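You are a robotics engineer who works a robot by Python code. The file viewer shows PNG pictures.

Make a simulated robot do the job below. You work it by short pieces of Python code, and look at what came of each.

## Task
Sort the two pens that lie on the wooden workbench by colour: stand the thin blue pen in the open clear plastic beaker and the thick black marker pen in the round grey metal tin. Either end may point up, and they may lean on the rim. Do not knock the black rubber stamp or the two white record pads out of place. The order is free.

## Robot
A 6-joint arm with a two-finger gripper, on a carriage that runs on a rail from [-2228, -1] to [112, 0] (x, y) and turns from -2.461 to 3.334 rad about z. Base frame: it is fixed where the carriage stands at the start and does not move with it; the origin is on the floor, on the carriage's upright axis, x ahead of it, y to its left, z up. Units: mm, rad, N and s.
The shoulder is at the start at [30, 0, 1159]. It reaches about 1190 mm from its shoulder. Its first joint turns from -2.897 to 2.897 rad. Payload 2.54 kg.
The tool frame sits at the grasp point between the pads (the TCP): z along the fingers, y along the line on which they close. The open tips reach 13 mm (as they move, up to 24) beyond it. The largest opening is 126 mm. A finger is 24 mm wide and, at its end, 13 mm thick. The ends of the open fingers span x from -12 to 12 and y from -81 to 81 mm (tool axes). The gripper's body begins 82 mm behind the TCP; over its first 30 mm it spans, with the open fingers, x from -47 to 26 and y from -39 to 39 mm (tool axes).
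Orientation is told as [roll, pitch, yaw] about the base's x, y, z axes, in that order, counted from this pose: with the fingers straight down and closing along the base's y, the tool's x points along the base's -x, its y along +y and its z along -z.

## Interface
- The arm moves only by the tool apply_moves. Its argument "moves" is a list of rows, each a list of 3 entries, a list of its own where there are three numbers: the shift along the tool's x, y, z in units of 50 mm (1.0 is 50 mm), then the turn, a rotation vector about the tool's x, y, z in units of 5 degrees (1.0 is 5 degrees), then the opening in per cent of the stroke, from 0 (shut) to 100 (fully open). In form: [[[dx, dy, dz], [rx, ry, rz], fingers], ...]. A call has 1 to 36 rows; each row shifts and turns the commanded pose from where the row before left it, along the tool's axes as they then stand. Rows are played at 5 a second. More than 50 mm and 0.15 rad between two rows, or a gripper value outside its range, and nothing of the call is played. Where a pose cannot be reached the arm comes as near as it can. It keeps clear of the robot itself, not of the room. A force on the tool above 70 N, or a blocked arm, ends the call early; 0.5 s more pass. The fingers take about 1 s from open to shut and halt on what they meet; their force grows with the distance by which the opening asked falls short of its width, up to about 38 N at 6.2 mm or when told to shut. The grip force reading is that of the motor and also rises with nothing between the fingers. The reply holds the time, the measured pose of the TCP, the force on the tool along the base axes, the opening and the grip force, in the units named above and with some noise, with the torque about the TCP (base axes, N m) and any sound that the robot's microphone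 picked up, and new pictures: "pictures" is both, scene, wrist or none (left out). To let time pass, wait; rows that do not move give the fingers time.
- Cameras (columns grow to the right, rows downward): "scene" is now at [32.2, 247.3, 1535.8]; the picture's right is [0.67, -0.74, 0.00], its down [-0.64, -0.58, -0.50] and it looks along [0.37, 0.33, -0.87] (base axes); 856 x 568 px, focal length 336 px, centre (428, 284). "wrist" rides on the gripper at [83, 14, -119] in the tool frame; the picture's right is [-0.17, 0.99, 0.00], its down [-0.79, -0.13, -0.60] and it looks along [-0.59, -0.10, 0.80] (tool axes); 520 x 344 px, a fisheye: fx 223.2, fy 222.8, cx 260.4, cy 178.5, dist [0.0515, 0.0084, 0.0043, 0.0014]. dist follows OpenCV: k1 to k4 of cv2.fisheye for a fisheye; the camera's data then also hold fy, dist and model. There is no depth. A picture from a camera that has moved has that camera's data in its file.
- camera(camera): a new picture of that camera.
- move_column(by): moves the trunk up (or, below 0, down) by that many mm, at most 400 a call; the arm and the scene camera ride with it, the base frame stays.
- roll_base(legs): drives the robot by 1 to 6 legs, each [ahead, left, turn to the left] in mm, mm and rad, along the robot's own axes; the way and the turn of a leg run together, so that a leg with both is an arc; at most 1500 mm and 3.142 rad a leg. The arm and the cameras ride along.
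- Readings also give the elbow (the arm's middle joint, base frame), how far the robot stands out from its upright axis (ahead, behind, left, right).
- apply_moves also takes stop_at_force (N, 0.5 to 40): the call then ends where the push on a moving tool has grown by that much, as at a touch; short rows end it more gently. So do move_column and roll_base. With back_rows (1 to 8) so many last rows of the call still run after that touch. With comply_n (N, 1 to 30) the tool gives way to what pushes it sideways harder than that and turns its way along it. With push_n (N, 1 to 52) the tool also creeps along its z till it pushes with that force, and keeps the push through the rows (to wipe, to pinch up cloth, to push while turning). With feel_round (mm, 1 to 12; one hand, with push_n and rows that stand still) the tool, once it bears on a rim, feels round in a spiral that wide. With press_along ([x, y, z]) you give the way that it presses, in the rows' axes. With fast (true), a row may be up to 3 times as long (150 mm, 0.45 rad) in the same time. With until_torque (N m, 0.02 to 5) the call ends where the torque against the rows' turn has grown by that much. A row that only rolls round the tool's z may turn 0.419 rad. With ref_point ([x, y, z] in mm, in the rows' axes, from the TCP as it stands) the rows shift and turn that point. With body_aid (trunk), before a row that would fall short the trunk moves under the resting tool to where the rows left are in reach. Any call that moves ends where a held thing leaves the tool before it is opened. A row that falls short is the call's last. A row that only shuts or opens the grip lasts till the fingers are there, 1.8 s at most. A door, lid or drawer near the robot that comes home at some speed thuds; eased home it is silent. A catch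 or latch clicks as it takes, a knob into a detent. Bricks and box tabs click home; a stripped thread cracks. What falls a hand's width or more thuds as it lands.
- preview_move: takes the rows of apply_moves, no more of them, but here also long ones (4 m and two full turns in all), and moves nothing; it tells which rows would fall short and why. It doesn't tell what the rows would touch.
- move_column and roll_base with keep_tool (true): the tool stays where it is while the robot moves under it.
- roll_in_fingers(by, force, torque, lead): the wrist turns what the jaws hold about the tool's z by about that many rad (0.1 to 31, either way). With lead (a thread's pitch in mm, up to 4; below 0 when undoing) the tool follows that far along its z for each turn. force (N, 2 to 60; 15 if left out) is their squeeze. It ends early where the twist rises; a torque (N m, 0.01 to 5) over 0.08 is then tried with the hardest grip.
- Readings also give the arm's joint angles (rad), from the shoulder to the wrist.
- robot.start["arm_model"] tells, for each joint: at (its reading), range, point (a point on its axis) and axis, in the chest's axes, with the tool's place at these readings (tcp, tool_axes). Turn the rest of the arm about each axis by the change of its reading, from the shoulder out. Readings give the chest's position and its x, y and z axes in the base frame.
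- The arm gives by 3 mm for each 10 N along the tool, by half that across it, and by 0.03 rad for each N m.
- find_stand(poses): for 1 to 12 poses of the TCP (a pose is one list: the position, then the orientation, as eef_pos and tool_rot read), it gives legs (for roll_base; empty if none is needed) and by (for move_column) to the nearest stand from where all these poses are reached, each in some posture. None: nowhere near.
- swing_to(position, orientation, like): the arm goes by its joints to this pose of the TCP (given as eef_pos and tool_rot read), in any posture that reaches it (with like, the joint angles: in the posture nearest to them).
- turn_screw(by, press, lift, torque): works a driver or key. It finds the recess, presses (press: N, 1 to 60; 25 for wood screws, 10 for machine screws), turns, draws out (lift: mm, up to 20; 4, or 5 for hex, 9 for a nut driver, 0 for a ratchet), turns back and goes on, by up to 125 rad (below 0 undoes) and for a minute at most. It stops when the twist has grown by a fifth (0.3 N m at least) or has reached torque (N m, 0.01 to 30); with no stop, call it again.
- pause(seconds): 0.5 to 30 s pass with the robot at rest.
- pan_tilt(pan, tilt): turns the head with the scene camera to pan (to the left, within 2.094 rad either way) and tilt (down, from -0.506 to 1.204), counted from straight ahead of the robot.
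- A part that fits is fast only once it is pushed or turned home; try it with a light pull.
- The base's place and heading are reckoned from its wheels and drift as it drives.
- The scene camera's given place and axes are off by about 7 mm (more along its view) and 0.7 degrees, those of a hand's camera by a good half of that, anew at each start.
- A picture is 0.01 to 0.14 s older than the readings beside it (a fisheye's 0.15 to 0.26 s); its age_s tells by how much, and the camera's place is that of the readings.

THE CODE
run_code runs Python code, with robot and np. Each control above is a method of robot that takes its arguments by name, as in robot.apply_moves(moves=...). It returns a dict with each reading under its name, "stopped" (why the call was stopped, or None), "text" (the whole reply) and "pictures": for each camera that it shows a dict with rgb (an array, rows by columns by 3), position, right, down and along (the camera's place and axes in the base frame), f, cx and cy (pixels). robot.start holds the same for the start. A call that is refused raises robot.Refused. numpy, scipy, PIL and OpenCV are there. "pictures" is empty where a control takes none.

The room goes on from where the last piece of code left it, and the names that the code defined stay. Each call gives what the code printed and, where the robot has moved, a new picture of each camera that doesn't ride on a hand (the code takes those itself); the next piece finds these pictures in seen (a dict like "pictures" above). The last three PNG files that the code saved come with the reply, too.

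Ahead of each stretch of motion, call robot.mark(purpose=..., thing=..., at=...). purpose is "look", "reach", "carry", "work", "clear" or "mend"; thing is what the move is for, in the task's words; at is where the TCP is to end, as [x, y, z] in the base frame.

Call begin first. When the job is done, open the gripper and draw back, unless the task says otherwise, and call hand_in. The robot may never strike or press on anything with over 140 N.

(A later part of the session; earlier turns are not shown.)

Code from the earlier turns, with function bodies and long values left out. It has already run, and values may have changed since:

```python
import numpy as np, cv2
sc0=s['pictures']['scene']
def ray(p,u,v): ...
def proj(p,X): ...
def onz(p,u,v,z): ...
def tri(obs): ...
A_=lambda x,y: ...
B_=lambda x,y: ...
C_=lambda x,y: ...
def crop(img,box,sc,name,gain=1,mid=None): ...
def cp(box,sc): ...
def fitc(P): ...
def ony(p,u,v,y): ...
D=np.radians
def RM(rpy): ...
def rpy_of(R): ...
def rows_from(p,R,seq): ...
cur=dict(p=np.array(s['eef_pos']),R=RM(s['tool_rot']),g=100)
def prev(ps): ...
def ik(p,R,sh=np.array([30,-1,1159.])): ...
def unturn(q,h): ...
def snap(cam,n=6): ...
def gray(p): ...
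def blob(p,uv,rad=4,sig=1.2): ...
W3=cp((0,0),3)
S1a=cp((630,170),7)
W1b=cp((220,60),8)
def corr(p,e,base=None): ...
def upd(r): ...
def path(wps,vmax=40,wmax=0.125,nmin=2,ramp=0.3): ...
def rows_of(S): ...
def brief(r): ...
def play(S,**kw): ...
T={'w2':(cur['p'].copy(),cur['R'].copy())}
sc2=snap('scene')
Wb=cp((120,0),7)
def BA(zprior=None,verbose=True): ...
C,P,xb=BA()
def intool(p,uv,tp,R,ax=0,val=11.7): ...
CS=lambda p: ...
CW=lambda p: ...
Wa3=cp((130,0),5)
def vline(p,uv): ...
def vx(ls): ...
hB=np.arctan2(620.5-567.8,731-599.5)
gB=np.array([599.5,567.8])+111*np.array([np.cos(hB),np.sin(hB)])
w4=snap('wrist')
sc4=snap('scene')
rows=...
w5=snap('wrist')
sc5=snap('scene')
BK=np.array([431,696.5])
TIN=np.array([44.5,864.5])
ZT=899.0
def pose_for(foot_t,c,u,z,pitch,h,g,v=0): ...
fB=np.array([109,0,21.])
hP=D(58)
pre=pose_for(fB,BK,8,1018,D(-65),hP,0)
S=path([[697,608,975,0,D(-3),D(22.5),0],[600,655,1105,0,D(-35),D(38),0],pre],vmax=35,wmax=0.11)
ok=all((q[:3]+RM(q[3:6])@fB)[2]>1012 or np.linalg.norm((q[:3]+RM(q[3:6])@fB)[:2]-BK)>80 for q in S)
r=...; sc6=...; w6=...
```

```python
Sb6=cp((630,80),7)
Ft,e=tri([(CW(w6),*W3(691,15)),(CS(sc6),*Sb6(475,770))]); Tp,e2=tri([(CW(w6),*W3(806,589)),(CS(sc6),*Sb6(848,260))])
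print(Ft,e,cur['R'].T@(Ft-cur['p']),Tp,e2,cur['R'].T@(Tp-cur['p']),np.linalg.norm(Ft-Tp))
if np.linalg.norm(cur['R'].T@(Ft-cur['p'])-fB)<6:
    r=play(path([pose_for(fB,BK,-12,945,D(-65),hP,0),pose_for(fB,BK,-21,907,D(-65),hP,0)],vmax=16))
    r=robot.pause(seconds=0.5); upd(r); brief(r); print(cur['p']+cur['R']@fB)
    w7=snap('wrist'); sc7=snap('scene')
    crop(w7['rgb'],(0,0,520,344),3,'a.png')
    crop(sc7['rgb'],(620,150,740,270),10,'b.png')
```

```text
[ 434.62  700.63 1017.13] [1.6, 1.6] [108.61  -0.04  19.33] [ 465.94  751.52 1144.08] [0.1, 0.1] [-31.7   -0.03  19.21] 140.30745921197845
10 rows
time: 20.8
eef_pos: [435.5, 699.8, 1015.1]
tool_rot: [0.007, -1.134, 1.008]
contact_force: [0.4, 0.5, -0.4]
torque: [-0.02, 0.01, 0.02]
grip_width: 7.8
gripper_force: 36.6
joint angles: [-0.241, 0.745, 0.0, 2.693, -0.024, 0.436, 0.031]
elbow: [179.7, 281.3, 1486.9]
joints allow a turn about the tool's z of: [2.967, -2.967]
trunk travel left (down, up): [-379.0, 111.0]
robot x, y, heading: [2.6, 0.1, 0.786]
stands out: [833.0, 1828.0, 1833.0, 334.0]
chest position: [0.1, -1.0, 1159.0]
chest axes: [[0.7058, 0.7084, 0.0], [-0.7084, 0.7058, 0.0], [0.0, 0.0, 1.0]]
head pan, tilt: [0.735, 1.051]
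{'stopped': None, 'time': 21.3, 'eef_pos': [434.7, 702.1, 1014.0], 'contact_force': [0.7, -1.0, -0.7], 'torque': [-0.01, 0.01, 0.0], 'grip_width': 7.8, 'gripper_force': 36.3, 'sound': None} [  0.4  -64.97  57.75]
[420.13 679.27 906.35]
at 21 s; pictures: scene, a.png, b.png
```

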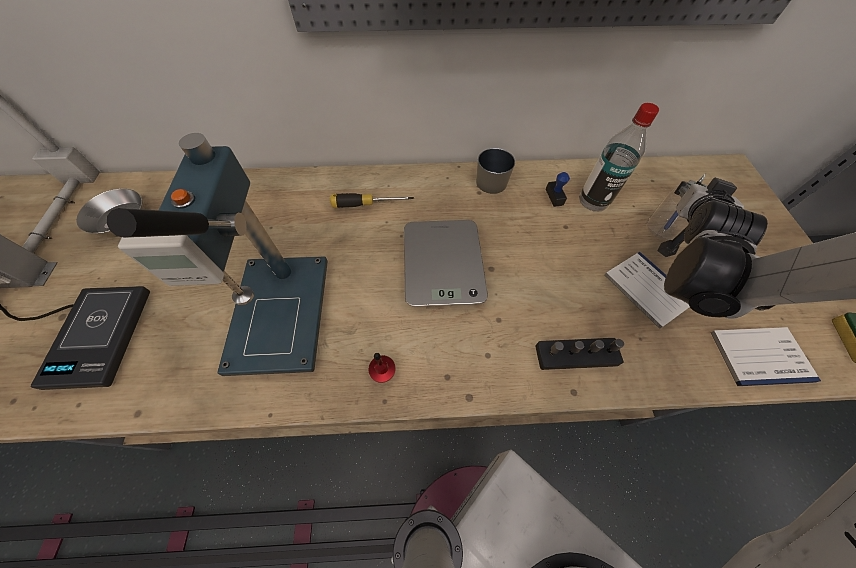

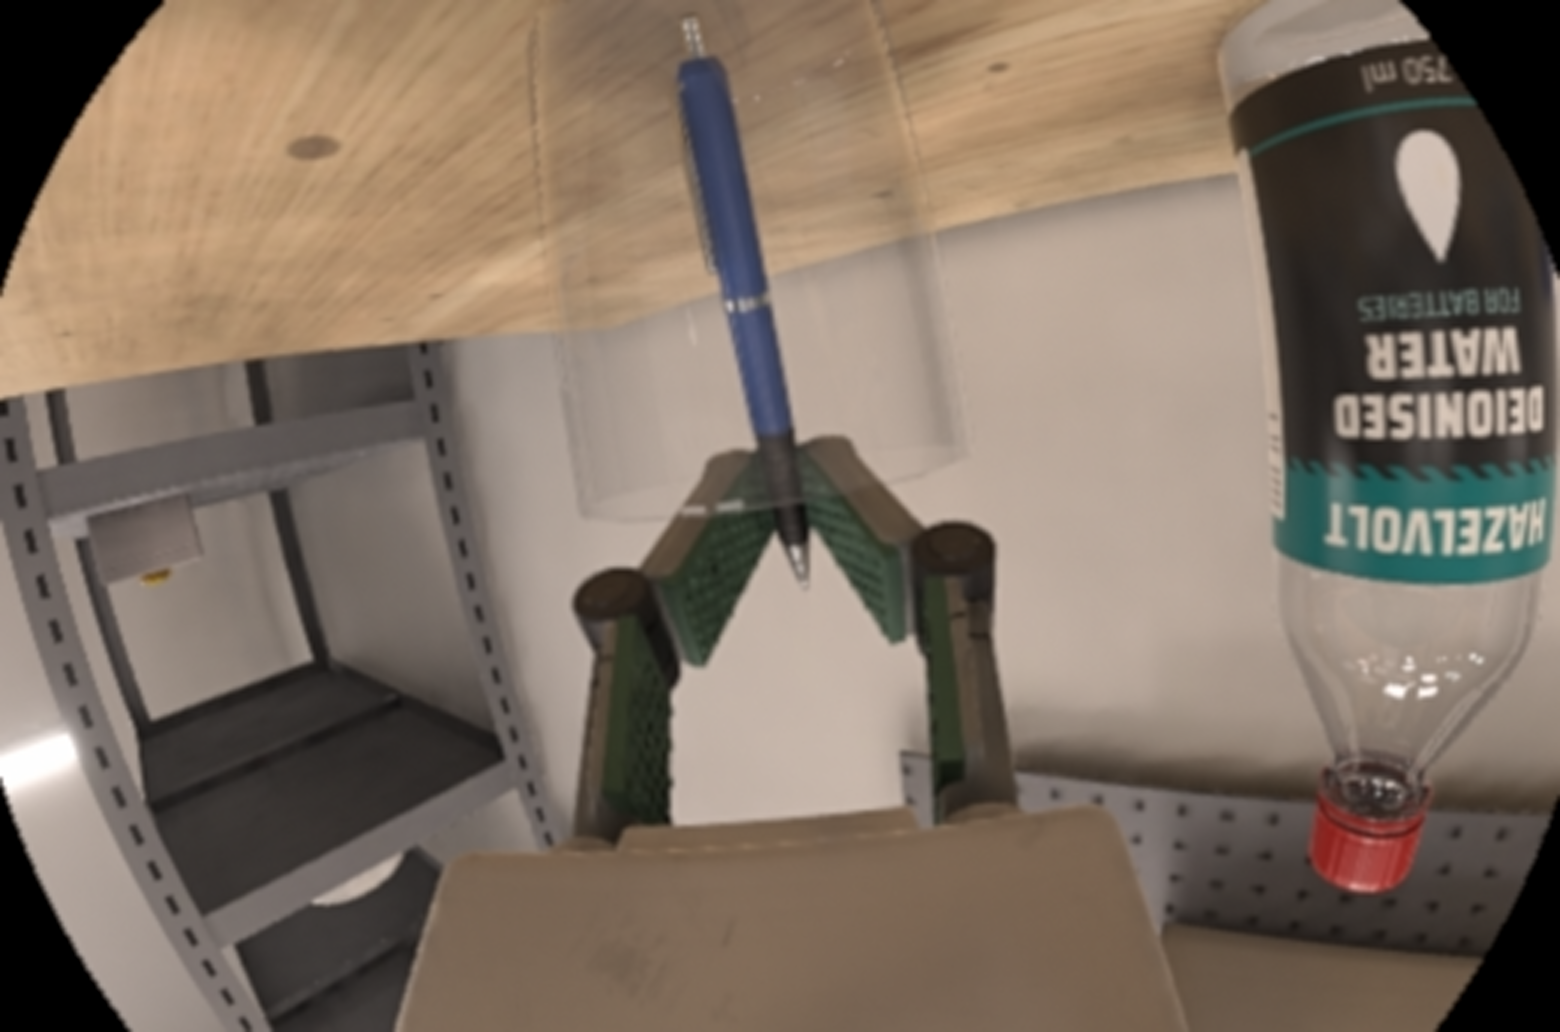

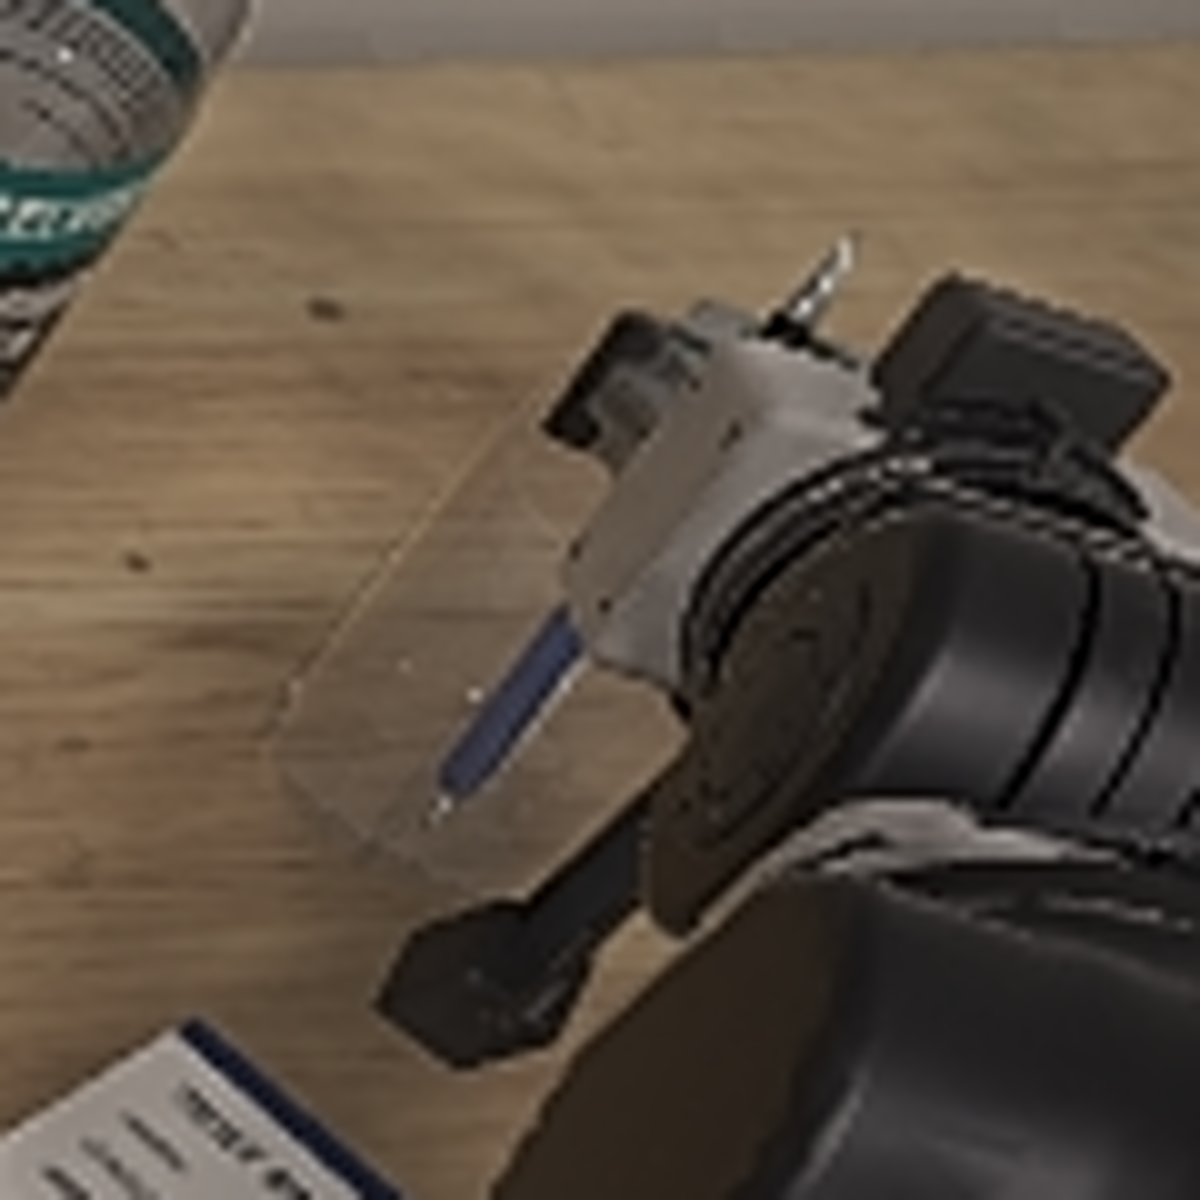

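```python
q=pose_for(fB,BK,-21,904,D(-65),hP,0)
r=play(np.array([q,q]))
h_=np.array([np.cos(hP),np.sin(hP),0])
back=np.array(q[:3])-35*h_+[0,0,40]
robot.mark(purpose='clear',thing='thin blue pen',at=[float(v) for v in back])
here=[*cur['p'],*rpy_of(cur['R'])]
cur['g']=19
S=np.vstack([[here+[11],here+[19],here+[19]],path([[*back,0,D(-63),hP,26]],vmax=22)])
r=play(S)
w8=snap('wrist'); sc8=snap('scene')
crop(w8['rgb'],(0,0,520,344),3,'a.png')
crop(sc8['rgb'],(620,150,740,270),10,'b.png')
```

```text
2 rows
time: 21.9
eef_pos: [434.0, 699.9, 1012.4]
tool_rot: [0.007, -1.134, 1.008]
contact_force: [0.4, 0.1, 0.2]
torque: [-0.01, 0.0, 0.0]
grip_width: 7.8
gripper_force: 37.0
joint angles: [-0.241, 0.75, 0.0, 2.7, -0.026, 0.436, 0.033]
elbow: [177.6, 282.0, 1487.5]
joints allow a turn about the tool's z of: [2.967, -2.967]
trunk travel left (down, up): [-379.0, 111.0]
robot x, y, heading: [2.6, 0.1, 0.786]
stands out: [832.0, 1828.0, 1833.0, 334.0]
chest position: [0.1, -1.0, 1159.0]
chest axes: [[0.7058, 0.7084, 0.0], [-0.7084, 0.7058, 0.0], [0.0, 0.0, 1.0]]
head pan, tilt: [0.735, 1.051]
7 rows
time: 24.2
eef_pos: [415.9, 672.5, 1050.4]
tool_rot: [-0.004, -1.102, 1.009]
contact_force: [-0.4, 0.1, -0.4]
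torque: [0.0, 0.03, 0.02]
grip_width: 30.5
gripper_force: 0.0
joint angles: [-0.248, 0.62, 0.0, 2.658, -0.061, 0.468, 0.065]
elbow: [154.5, 243.9, 1524.9]
joints allow a turn about the tool's z of: [2.967, -2.967]
trunk travel left (down, up): [-379.0, 111.0]
robot x, y, heading: [2.6, 0.1, 0.786]
stands out: [803.0, 1828.0, 1833.0, 334.0]
chest position: [0.1, -1.0, 1159.0]
chest axes: [[0.7058, 0.7084, 0.0], [-0.7084, 0.7058, 0.0], [0.0, 0.0, 1.0]]
head pan, tilt: [0.735, 1.051]
at 24 s; pictures: scene, a.png, b.png
```

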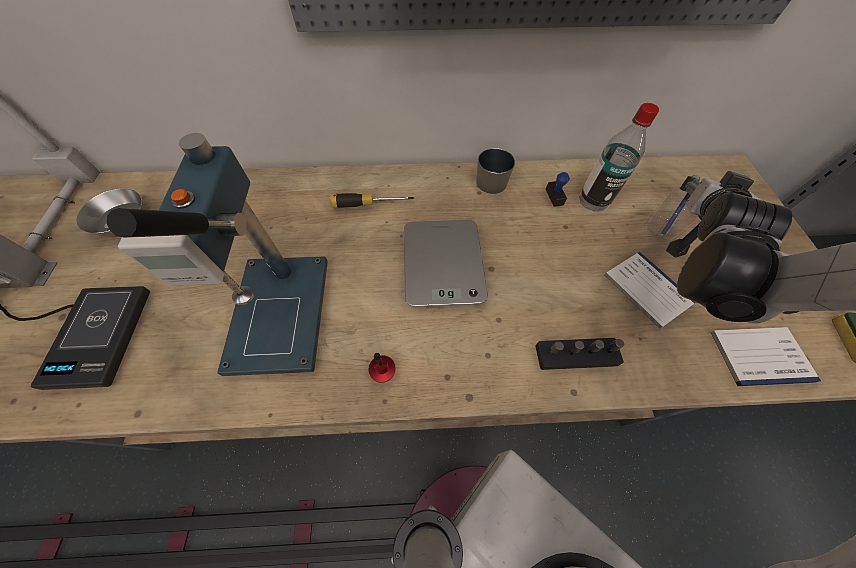

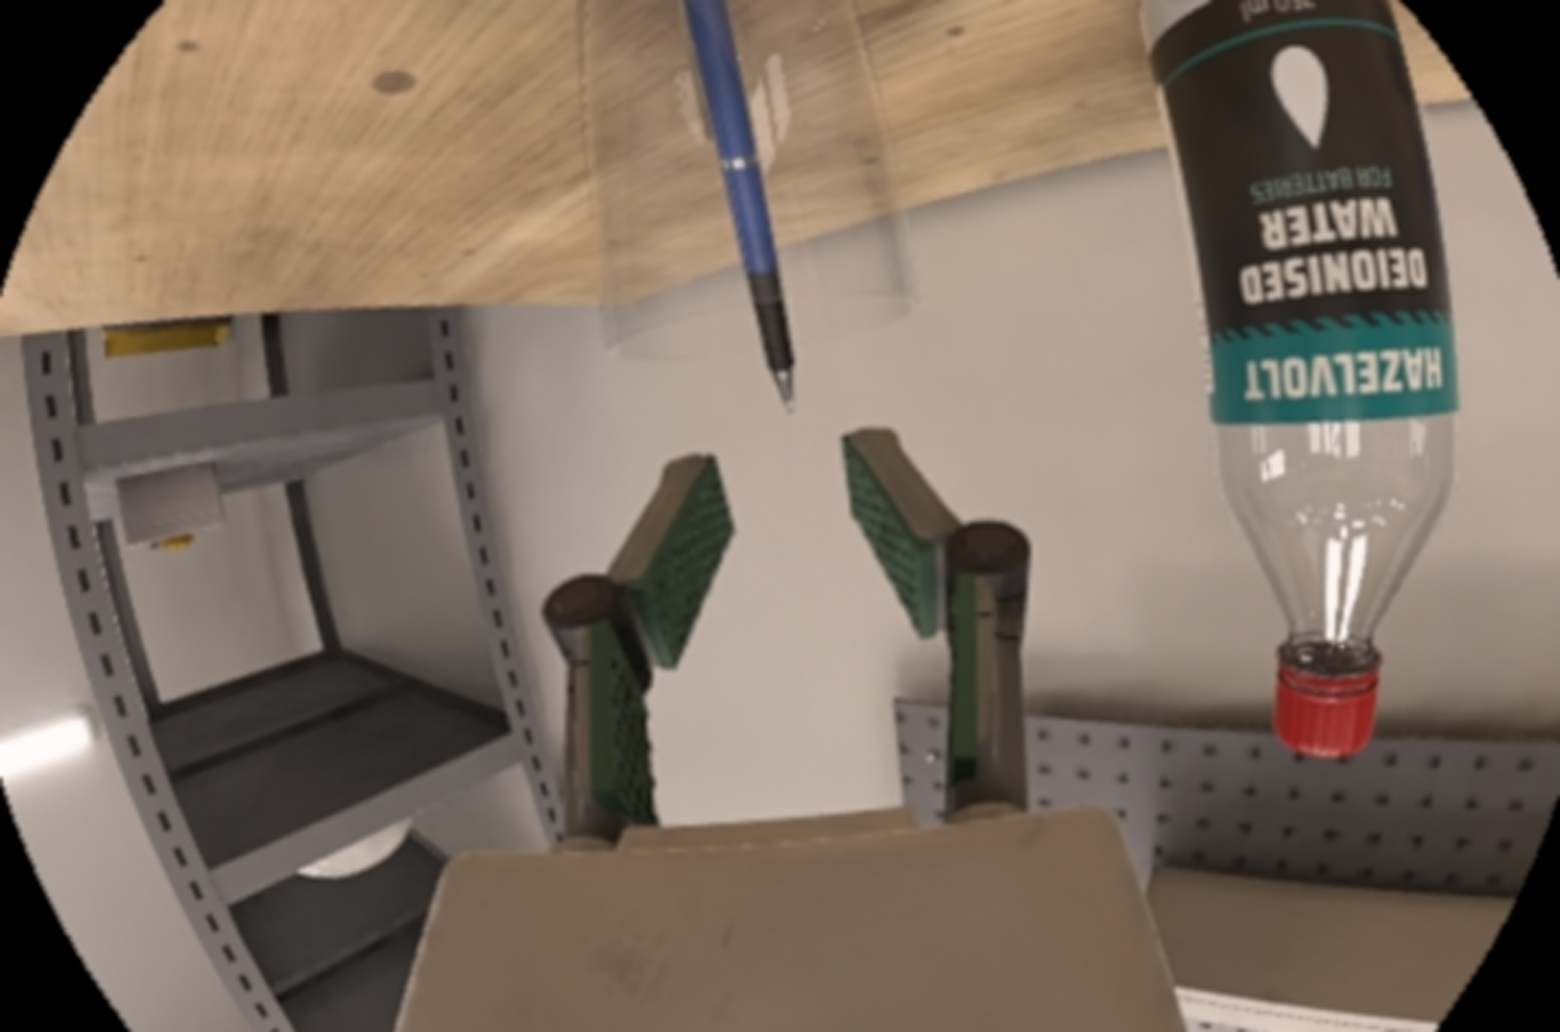

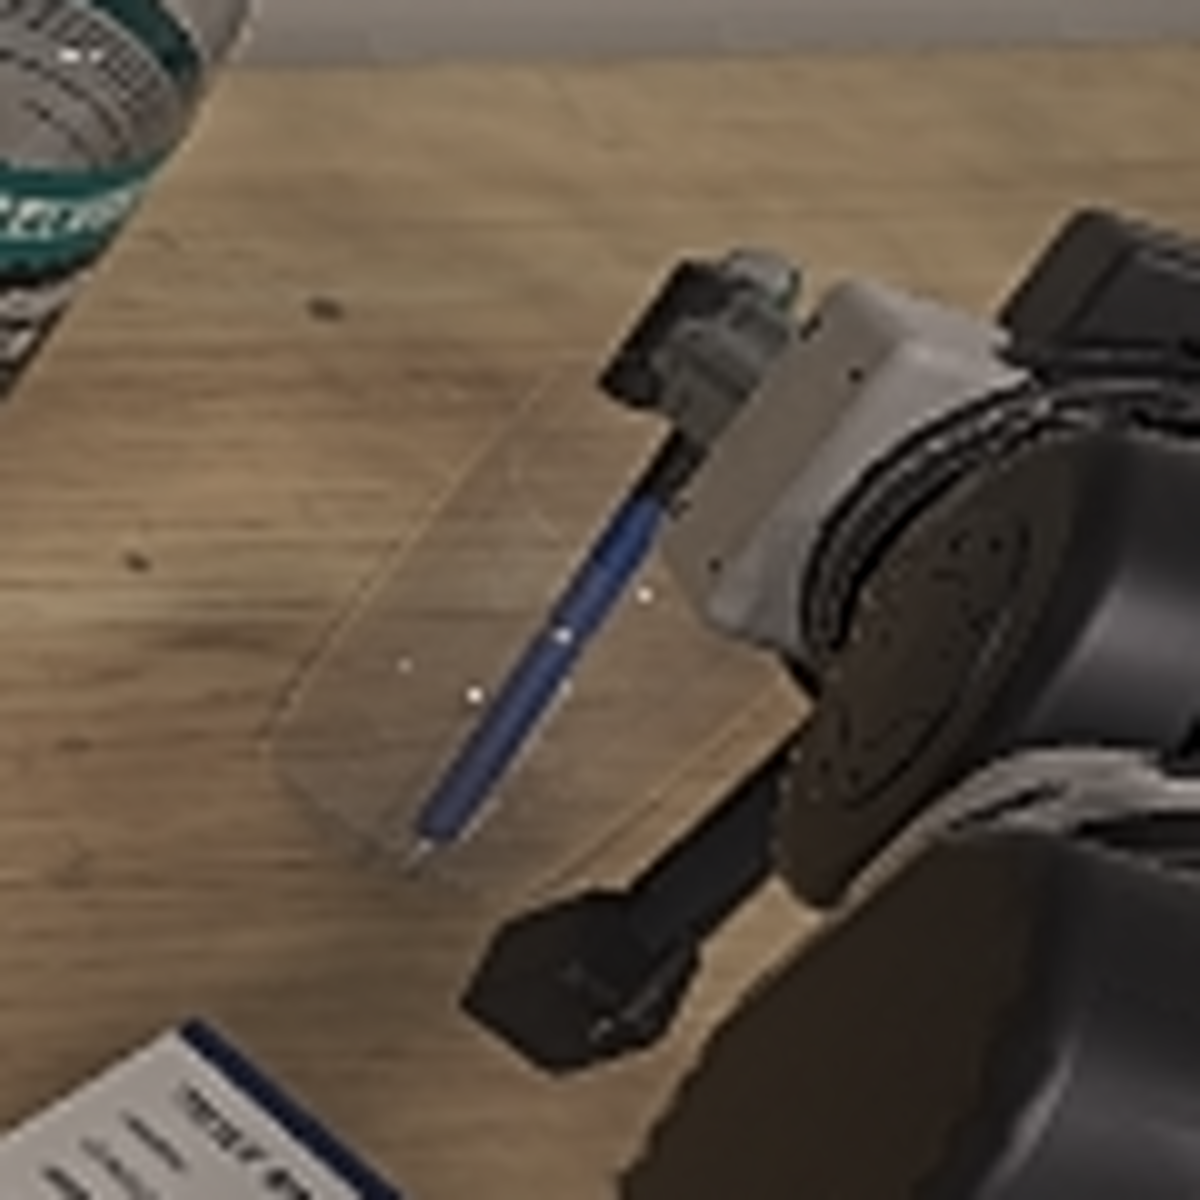

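```python
print('marker foot',tri([(C['sc0'],*cp((440,160),11)(322,955)),(C['sc1'],*S1a(549,943))]),onz(C['w1'],*W1b(393,102),908))
print('cap end',onz(C['w2'],*Wb(205,590),912))
for a,b in (((216,466),(405,305)),((296,392),(487,303)),((232,319),(477,221))): print('scale',tri([(C['sc0'],*a),(C['sc1'],*b)]))
hM=D(14.2); gM=np.array([505.0,504.7])
S=path([[440,595,1050,0,D(-42),D(44),34],[498,513,1005,0,D(-7),D(19),36],[gM[0],gM[1],965,0,0,hM,36]],vmax=35,wmax=0.125)
for q in S:
    F=q[:3]+RM(q[3:6])@[12,0,24]; print(F,round(np.linalg.norm(F[:2]-BK)))
robot.mark(purpose='reach',thing='thick black marker pen',at=[505,504.7,925])
r=play(S)
r=robot.pause(seconds=0.5); upd(r); brief(r)
w9=snap('wrist'); sc9=snap('scene')
crop(w9['rgb'],(130,0,390,260),5,'a.png')
crop(sc9['rgb'],(630,160,830,340),6,'b.png')
```

```text
marker foot (array([435.04, 486.46, 908.58]), [0.2, 0.2]) [435.11 486.57 908.  ]
cap end [564.23 522.58 912.  ]
scale (array([-184.81,  522.47,  887.14]), [0.0, 0.0])
scale (array([-19.47, 505.49, 920.66]), [2.3, 2.3])
scale (array([-18.  , 699.69, 938.52]), [0.6, 0.6])
[ 425.53  680.79 1028.53] 17
[ 428.68  665.44 1027.62] 31
[ 433.8   642.13 1026.31] 54
[ 439.39  619.56 1025.12] 77
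[ 445.21  599.73 1024.12] 98
[ 451.85  581.94 1022.2 ] 116
[ 459.44  565.19 1018.31] 134
[ 467.4   549.74 1012.52] 151
[ 475.17  535.81 1004.9 ] 167
[482.17 523.62 995.49] 180
[487.83 513.4  984.37] 192
[491.49 505.86 965.98] 200
[492.92 502.71 947.24] 203
[493.37 501.76 941.  ] 204
14 rows
time: 27.7
eef_pos: [505.5, 505.4, 966.9]
tool_rot: [-0.003, 0.0, 0.252]
contact_force: [-0.1, 0.1, -0.4]
torque: [0.02, 0.0, 0.01]
grip_width: 43.3
gripper_force: 0.1
joint angles: [0.002, 0.719, 0.0, 2.36, -0.002, 1.571, 0.532]
elbow: [228.2, 228.9, 1495.5]
joints allow a turn about the tool's z of: [2.443, -3.491]
trunk travel left (down, up): [-379.0, 111.0]
robot x, y, heading: [2.6, 0.1, 0.786]
stands out: [764.0, 1828.0, 1833.0, 334.0]
chest position: [0.1, -1.0, 1159.0]
chest axes: [[0.7058, 0.7084, 0.0], [-0.7084, 0.7058, 0.0], [0.0, 0.0, 1.0]]
head pan, tilt: [0.735, 1.051]
{'stopped': None, 'time': 28.2, 'eef_pos': [505.3, 505.6, 966.9], 'contact_force': [0.2, 0.0, 1.1], 'torque': [0.03, 0.02, -0.01], 'grip_width': 43.3, 'gripper_force': 0.1, 'sound': None} [-0.17  0.   14.44]
at 28 s; pictures: scene, a.png, b.png
```

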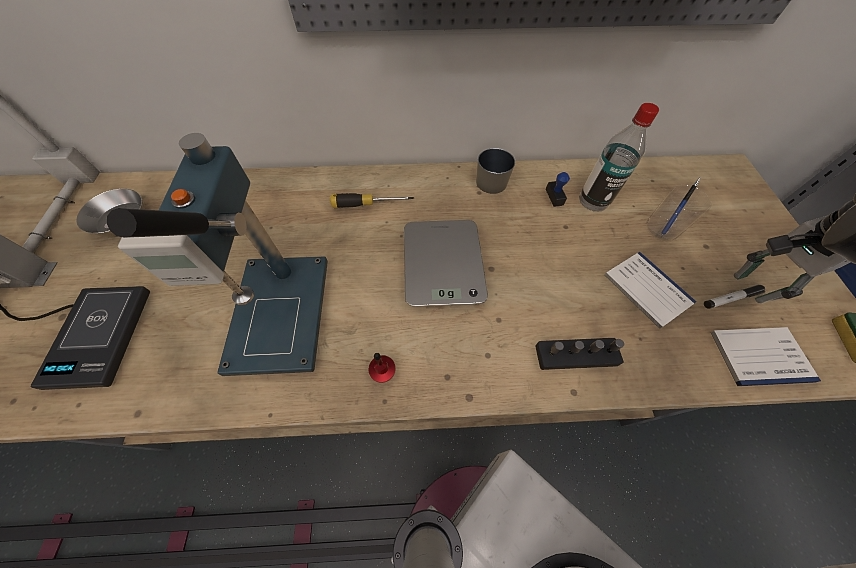

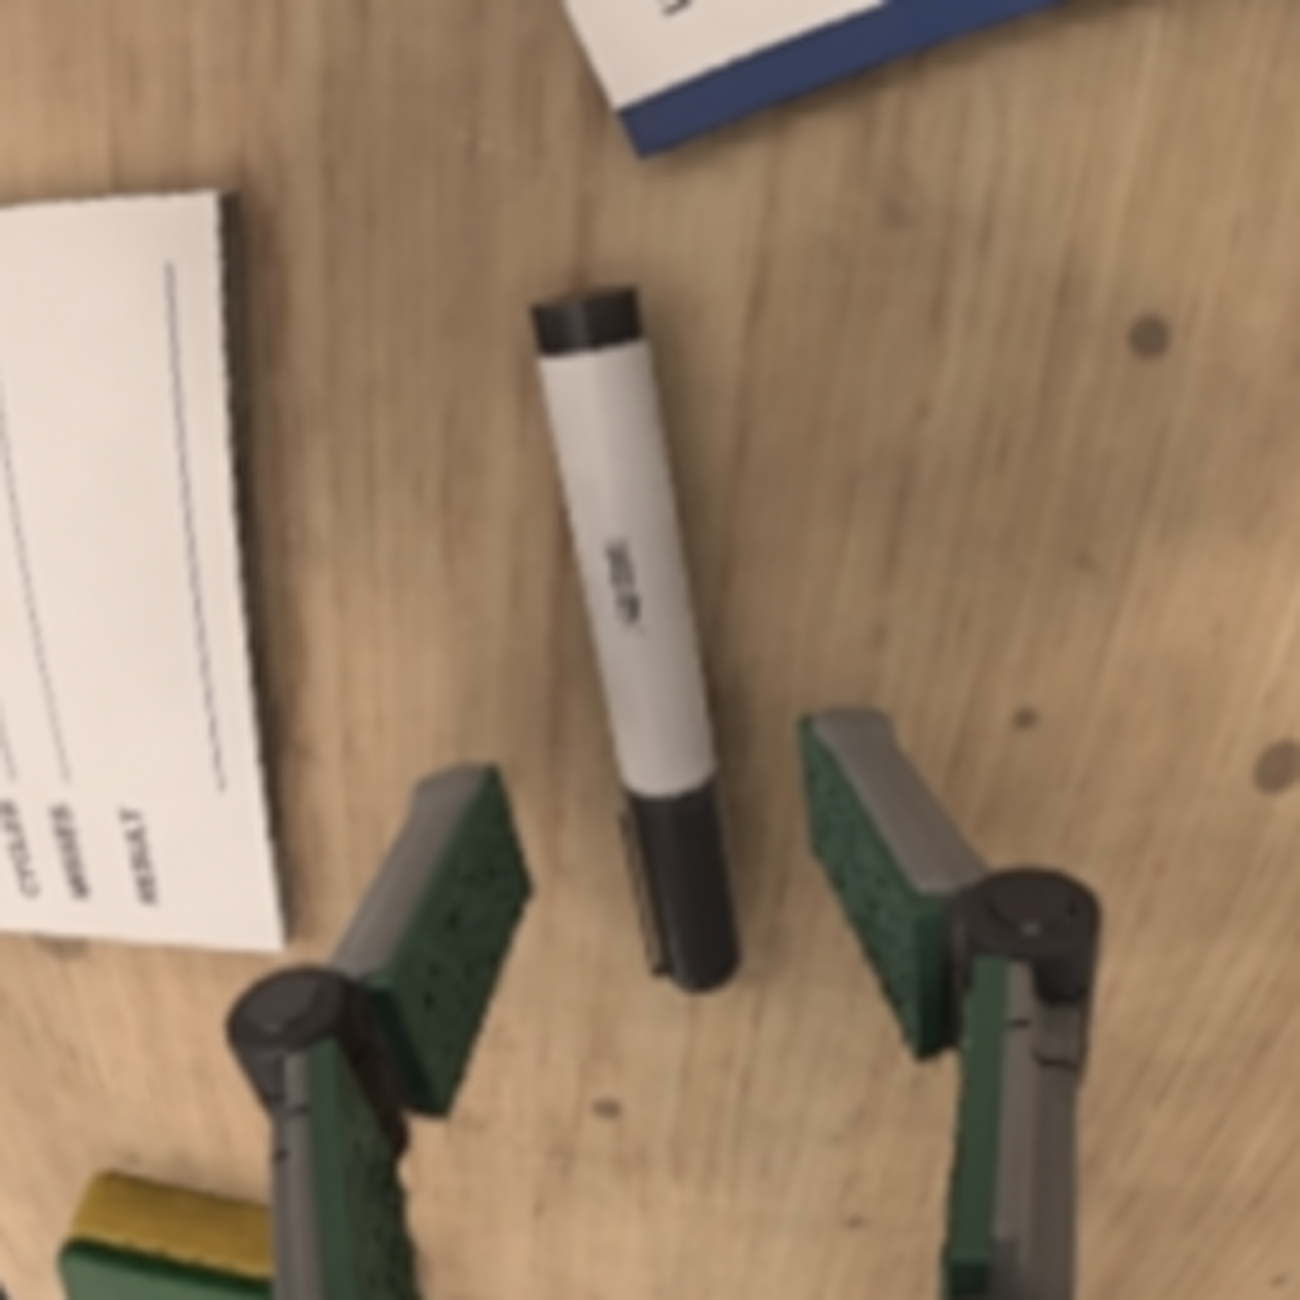

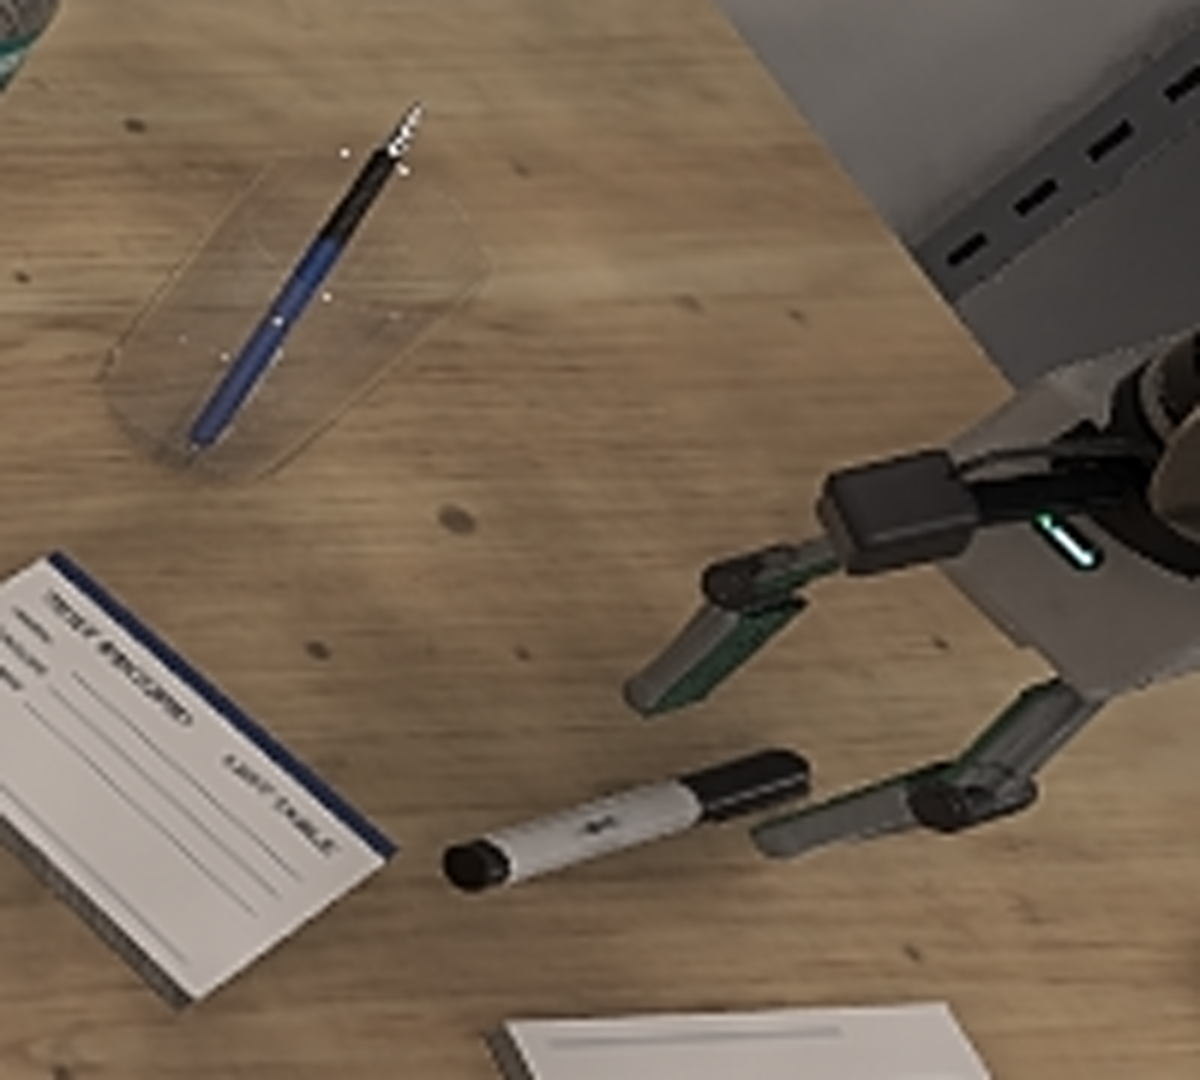

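```python
c=CW(w9); zM=ZT+9
a=(onz(c,*Wa3(531,308),zM)+onz(c,*Wa3(637,288),zM))/2; b=(onz(c,*Wa3(622,785),zM)+onz(c,*Wa3(715,770),zM))/2
print(a,b,np.linalg.norm(b-a),np.linalg.norm(onz(c,*Wa3(622,785),zM)-onz(c,*Wa3(715,770),zM)))
hM=np.arctan2(*(b-a)[1::-1]); gM=(b-(b-a)/np.linalg.norm(b-a)*14.5)[:2]; print(np.degrees(hM),gM); footM=a
r=play(path([[gM[0],gM[1],925.5,0,0,hM,32]],vmax=14))
w10=snap('wrist'); sc10=snap('scene')
crop(w10['rgb'],(130,0,390,260),4,'a.png')
crop(sc10['rgb'],(680,240,800,340),8,'b.png')
```

```text
[437.02 487.54 908.  ] [521.25 508.13 908.  ] 86.70418822860064 17.533486080113647
13.741069205501343 [507.16 504.69]
5 rows
time: 29.5
eef_pos: [506.4, 504.3, 925.1]
tool_rot: [0.0, -0.001, 0.243]
contact_force: [-1.2, 0.1, -0.3]
torque: [-0.01, 0.01, -0.01]
grip_width: 40.2
gripper_force: 0.1
joint angles: [0.003, 0.785, 0.0, 2.433, -0.002, 1.569, 0.541]
elbow: [243.5, 249.7, 1477.5]
joints allow a turn about the tool's z of: [2.443, -3.491]
trunk travel left (down, up): [-379.0, 111.0]
robot x, y, heading: [2.6, 0.1, 0.786]
stands out: [763.0, 1828.0, 1833.0, 334.0]
chest position: [0.1, -1.1, 1159.0]
chest axes: [[0.7058, 0.7084, 0.0001], [-0.7084, 0.7058, 0.0], [0.0, -0.0001, 1.0]]
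head pan, tilt: [0.735, 1.051]
at 30 s; pictures: scene, a.png, b.png
```

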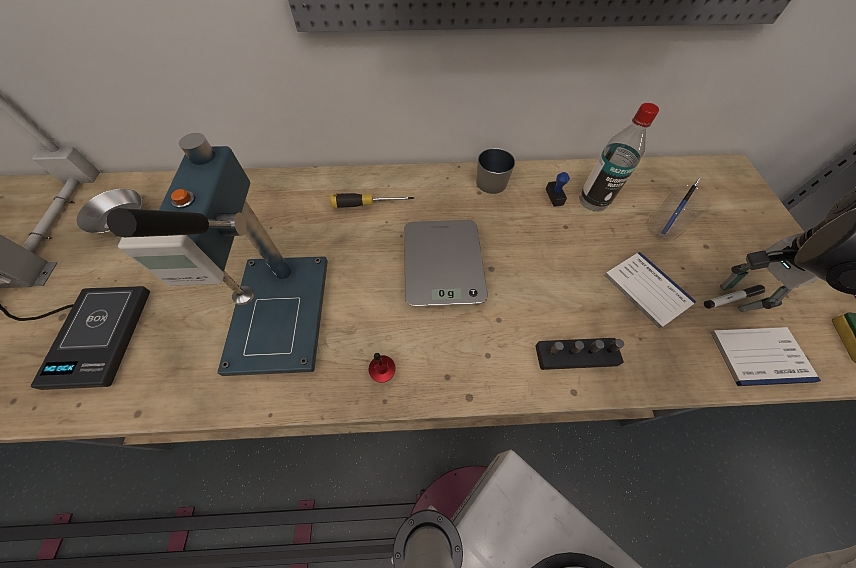

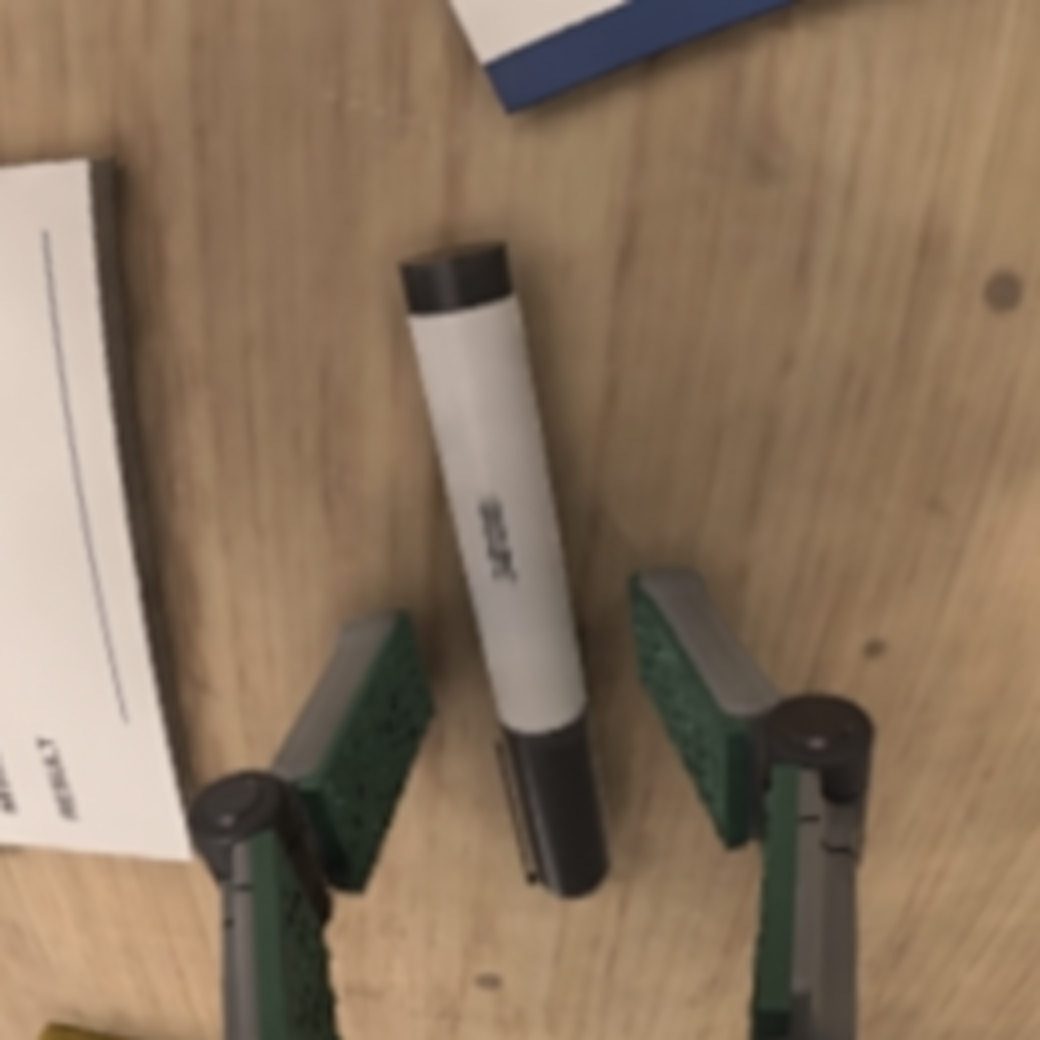

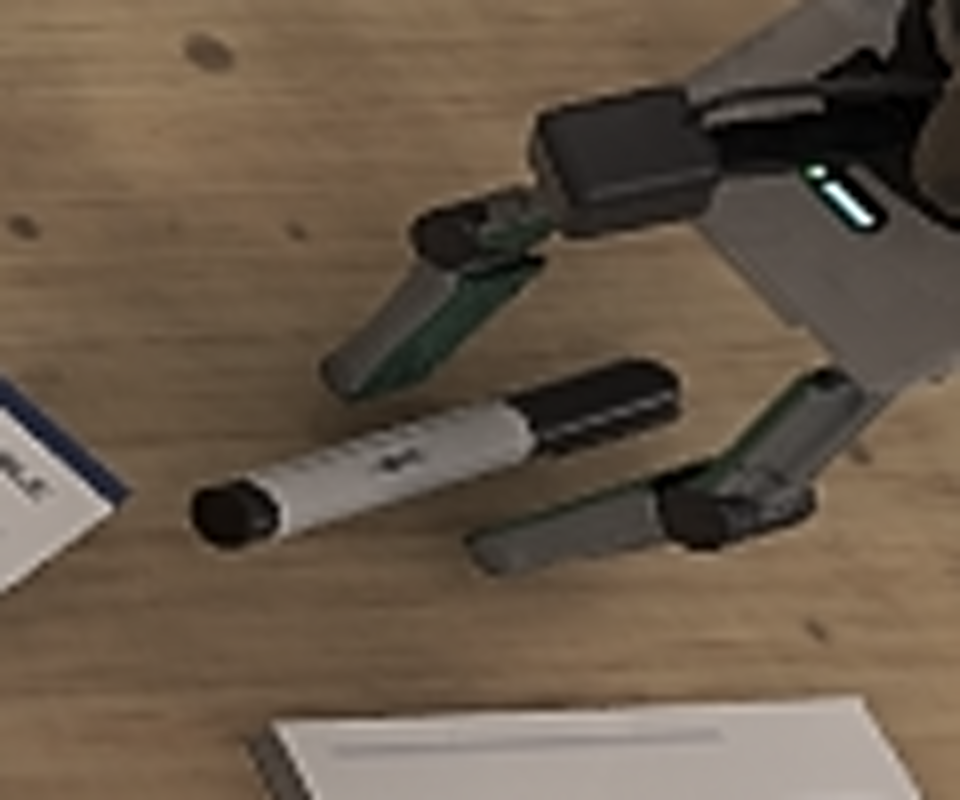

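```python
z3=[0,0,0]
r=robot.apply_moves(moves=[[z3,z3,g] for g in (22,15,8,0)]); upd(r); cur['g']=0; brief(r)
fM=cur['R'].T@(footM-cur['p']); print(fM); fM=np.array([72.,0,17])
hT=D(66)
preT=pose_for(fM,TIN,2,997,D(-60),hT,0); finT=pose_for(fM,TIN,-22,910,D(-60),hT,0); print(np.array(preT),np.array(finT))
S=path([[500,504,975,0,D(-2),D(15),0],[270,580,1060,0,D(-26),D(36),0],[80,740,1072,0,D(-50),D(58),0],preT],vmax=40,wmax=0.11)
for q in S:
    R=RM(q[3:6]); pts=q[:3]+np.array([fM,[-62,0,17],[0,40,-26],[0,-40,-26],[83,14,-119]])@R.T
    print(q[:3],round(pts[:,2].min()),[round(np.linalg.norm(pts[:,:2]-o,axis=1).min()) for o in (BK,[293,790],[192,800],TIN)])
print(robot.preview_move(moves=rows_of(np.vstack([S,finT])))['text'])
w11=snap('wrist'); crop(w11['rgb'],(130,0,390,260),4,'a.png')
```

```text
{'stopped': None, 'time': 31.3, 'eef_pos': [506.4, 504.3, 925.0], 'contact_force': [0.3, -0.6, 0.2], 'torque': [-0.05, 0.03, 0.0], 'grip_width': 15.0, 'gripper_force': 37.6, 'sound': None} [ 0.   -0.06 13.92]
[71.39  0.42 16.93]
[  53.97  885.77 1067.85    0.     -1.05    1.15    0.  ] [ 44.21 863.84 980.85   0.    -1.05   1.15   0.  ]
[506.22 504.19 932.76] 915 [167, 320, 380, 526]
[504.05 504.03 955.93] 938 [166, 319, 379, 525]
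[490.87 505.32 989.51] 968 [160, 308, 370, 514]
[ 459.95  512.9  1011.34] 985 [147, 284, 350, 489]
[ 425.47  522.78 1026.05] 996 [141, 258, 323, 462]
[ 390.01  533.86 1037.23] 1003 [137, 235, 291, 437]
[ 354.23  545.94 1046.1 ] 1008 [122, 215, 261, 404]
[ 318.44  559.13 1053.17] 1012 [119, 202, 233, 369]
[ 282.97  573.89 1058.52] 1013 [129, 185, 208, 335]
[ 248.37  591.06 1062.05] 1013 [149, 160, 186, 302]
[ 214.62  609.99 1064.81] 1012 [176, 143, 164, 269]
[ 181.91  630.72 1067.11] 1011 [208, 135, 131, 238]
[ 150.64  653.59 1069.02] 1010 [241, 139, 103, 207]
[ 121.6   679.25 1070.55] 1009 [276, 151, 84, 178]
[  96.44  708.69 1071.62] 1008 [308, 169, 79, 139]
[  78.94  743.14 1072.  ] 1006 [329, 186, 86, 99]
[  67.96  780.34 1071.6 ] 1004 [341, 203, 102, 63]
[  59.89  818.27 1070.64] 1001 [355, 207, 108, 38]
[  55.26  854.8  1069.29] 999 [369, 213, 111, 31]
[  54.05  878.01 1068.24] 998 [378, 218, 118, 6]
[  53.97  885.77 1067.85] 997 [381, 220, 121, 2]
every row is in reach
at 31 s; pictures: scene, a.png
```

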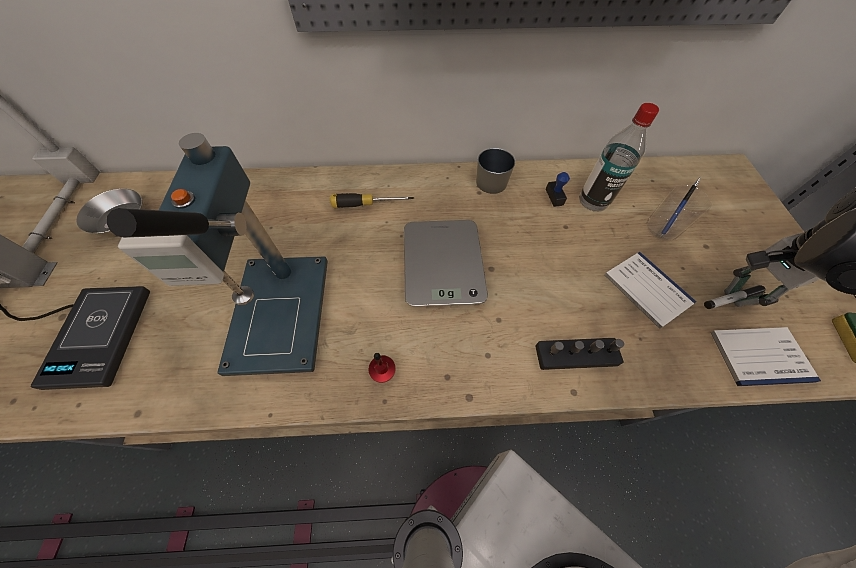

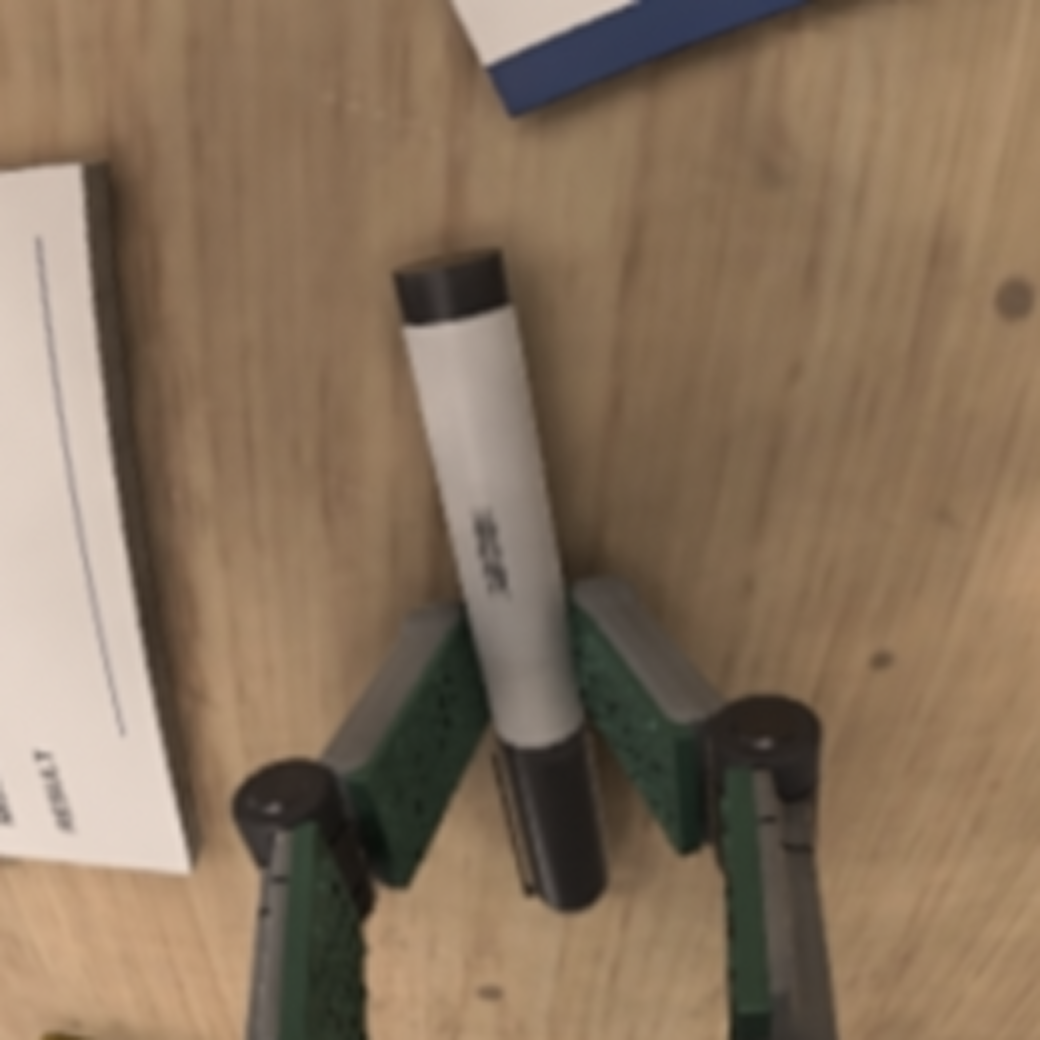

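```python
b0=blob(sc0,(277.5,394.5),3,4); b1=blob(sc2,(473,292.5),3,4); print('scale top',tri([(C['sc0'],*b0[:2]),(C['sc1'],*b1[:2])]) if b0 and b1 else None)
preT=pose_for(fM,TIN,-17,997,D(-62),hT,0); finT=pose_for(fM,TIN,-21,910,D(-60),hT,0)
S=path([[500,504,975,0,D(-2),D(15),0],[270,580,1060,0,D(-26),D(36),0],[80,735,1072,0,D(-52),D(58),0],preT],vmax=40,wmax=0.11)
print('cap max y',max((q[:3]+RM(q[3:6])@[-63,0,27])[1] for q in S))
robot.mark(purpose='carry',thing='thick black marker pen',at=[float(v) for v in finT[:3]])
r=play(S)
r=robot.pause(seconds=0.5); upd(r); brief(r)
w12=snap('wrist'); sc12=snap('scene')
crop(w12['rgb'],(0,0,520,344),3,'a.png')
crop(sc12['rgb'],(420,60,600,220),7,'b.png')
```

```text
scale top (array([-44.32, 530.41, 916.5 ]), [0.2, 0.2])
cap max y 914.9351426941854
21 rows
time: 36.1
eef_pos: [46.3, 867.4, 1070.0]
tool_rot: [0.005, -1.089, 1.143]
contact_force: [0.3, 0.6, -1.0]
torque: [0.01, -0.03, -0.02]
grip_width: 15.0
gripper_force: 37.4
joint angles: [-0.874, 0.716, 0.0, 2.443, -0.754, 0.689, 0.885]
elbow: [-8.0, 311.5, 1494.0]
joints allow a turn about the tool's z of: [2.094, -3.84]
trunk travel left (down, up): [-379.0, 111.0]
robot x, y, heading: [2.6, 0.1, 0.786]
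stands out: [680.0, 1828.0, 1833.0, 334.0]
chest position: [0.1, -1.0, 1159.0]
chest axes: [[0.7058, 0.7084, 0.0], [-0.7084, 0.7058, 0.0], [0.0, 0.0, 1.0]]
head pan, tilt: [0.735, 1.051]
{'stopped': None, 'time': 36.6, 'eef_pos': [46.2, 867.5, 1069.8], 'contact_force': [1.4, 0.0, -0.1], 'torque': [0.04, 0.0, 0.01], 'grip_width': 15.0, 'gripper_force': 37.3, 'sound': None} [  0.17 -62.22  65.37]
at 37 s; pictures: scene, a.png, b.png
```

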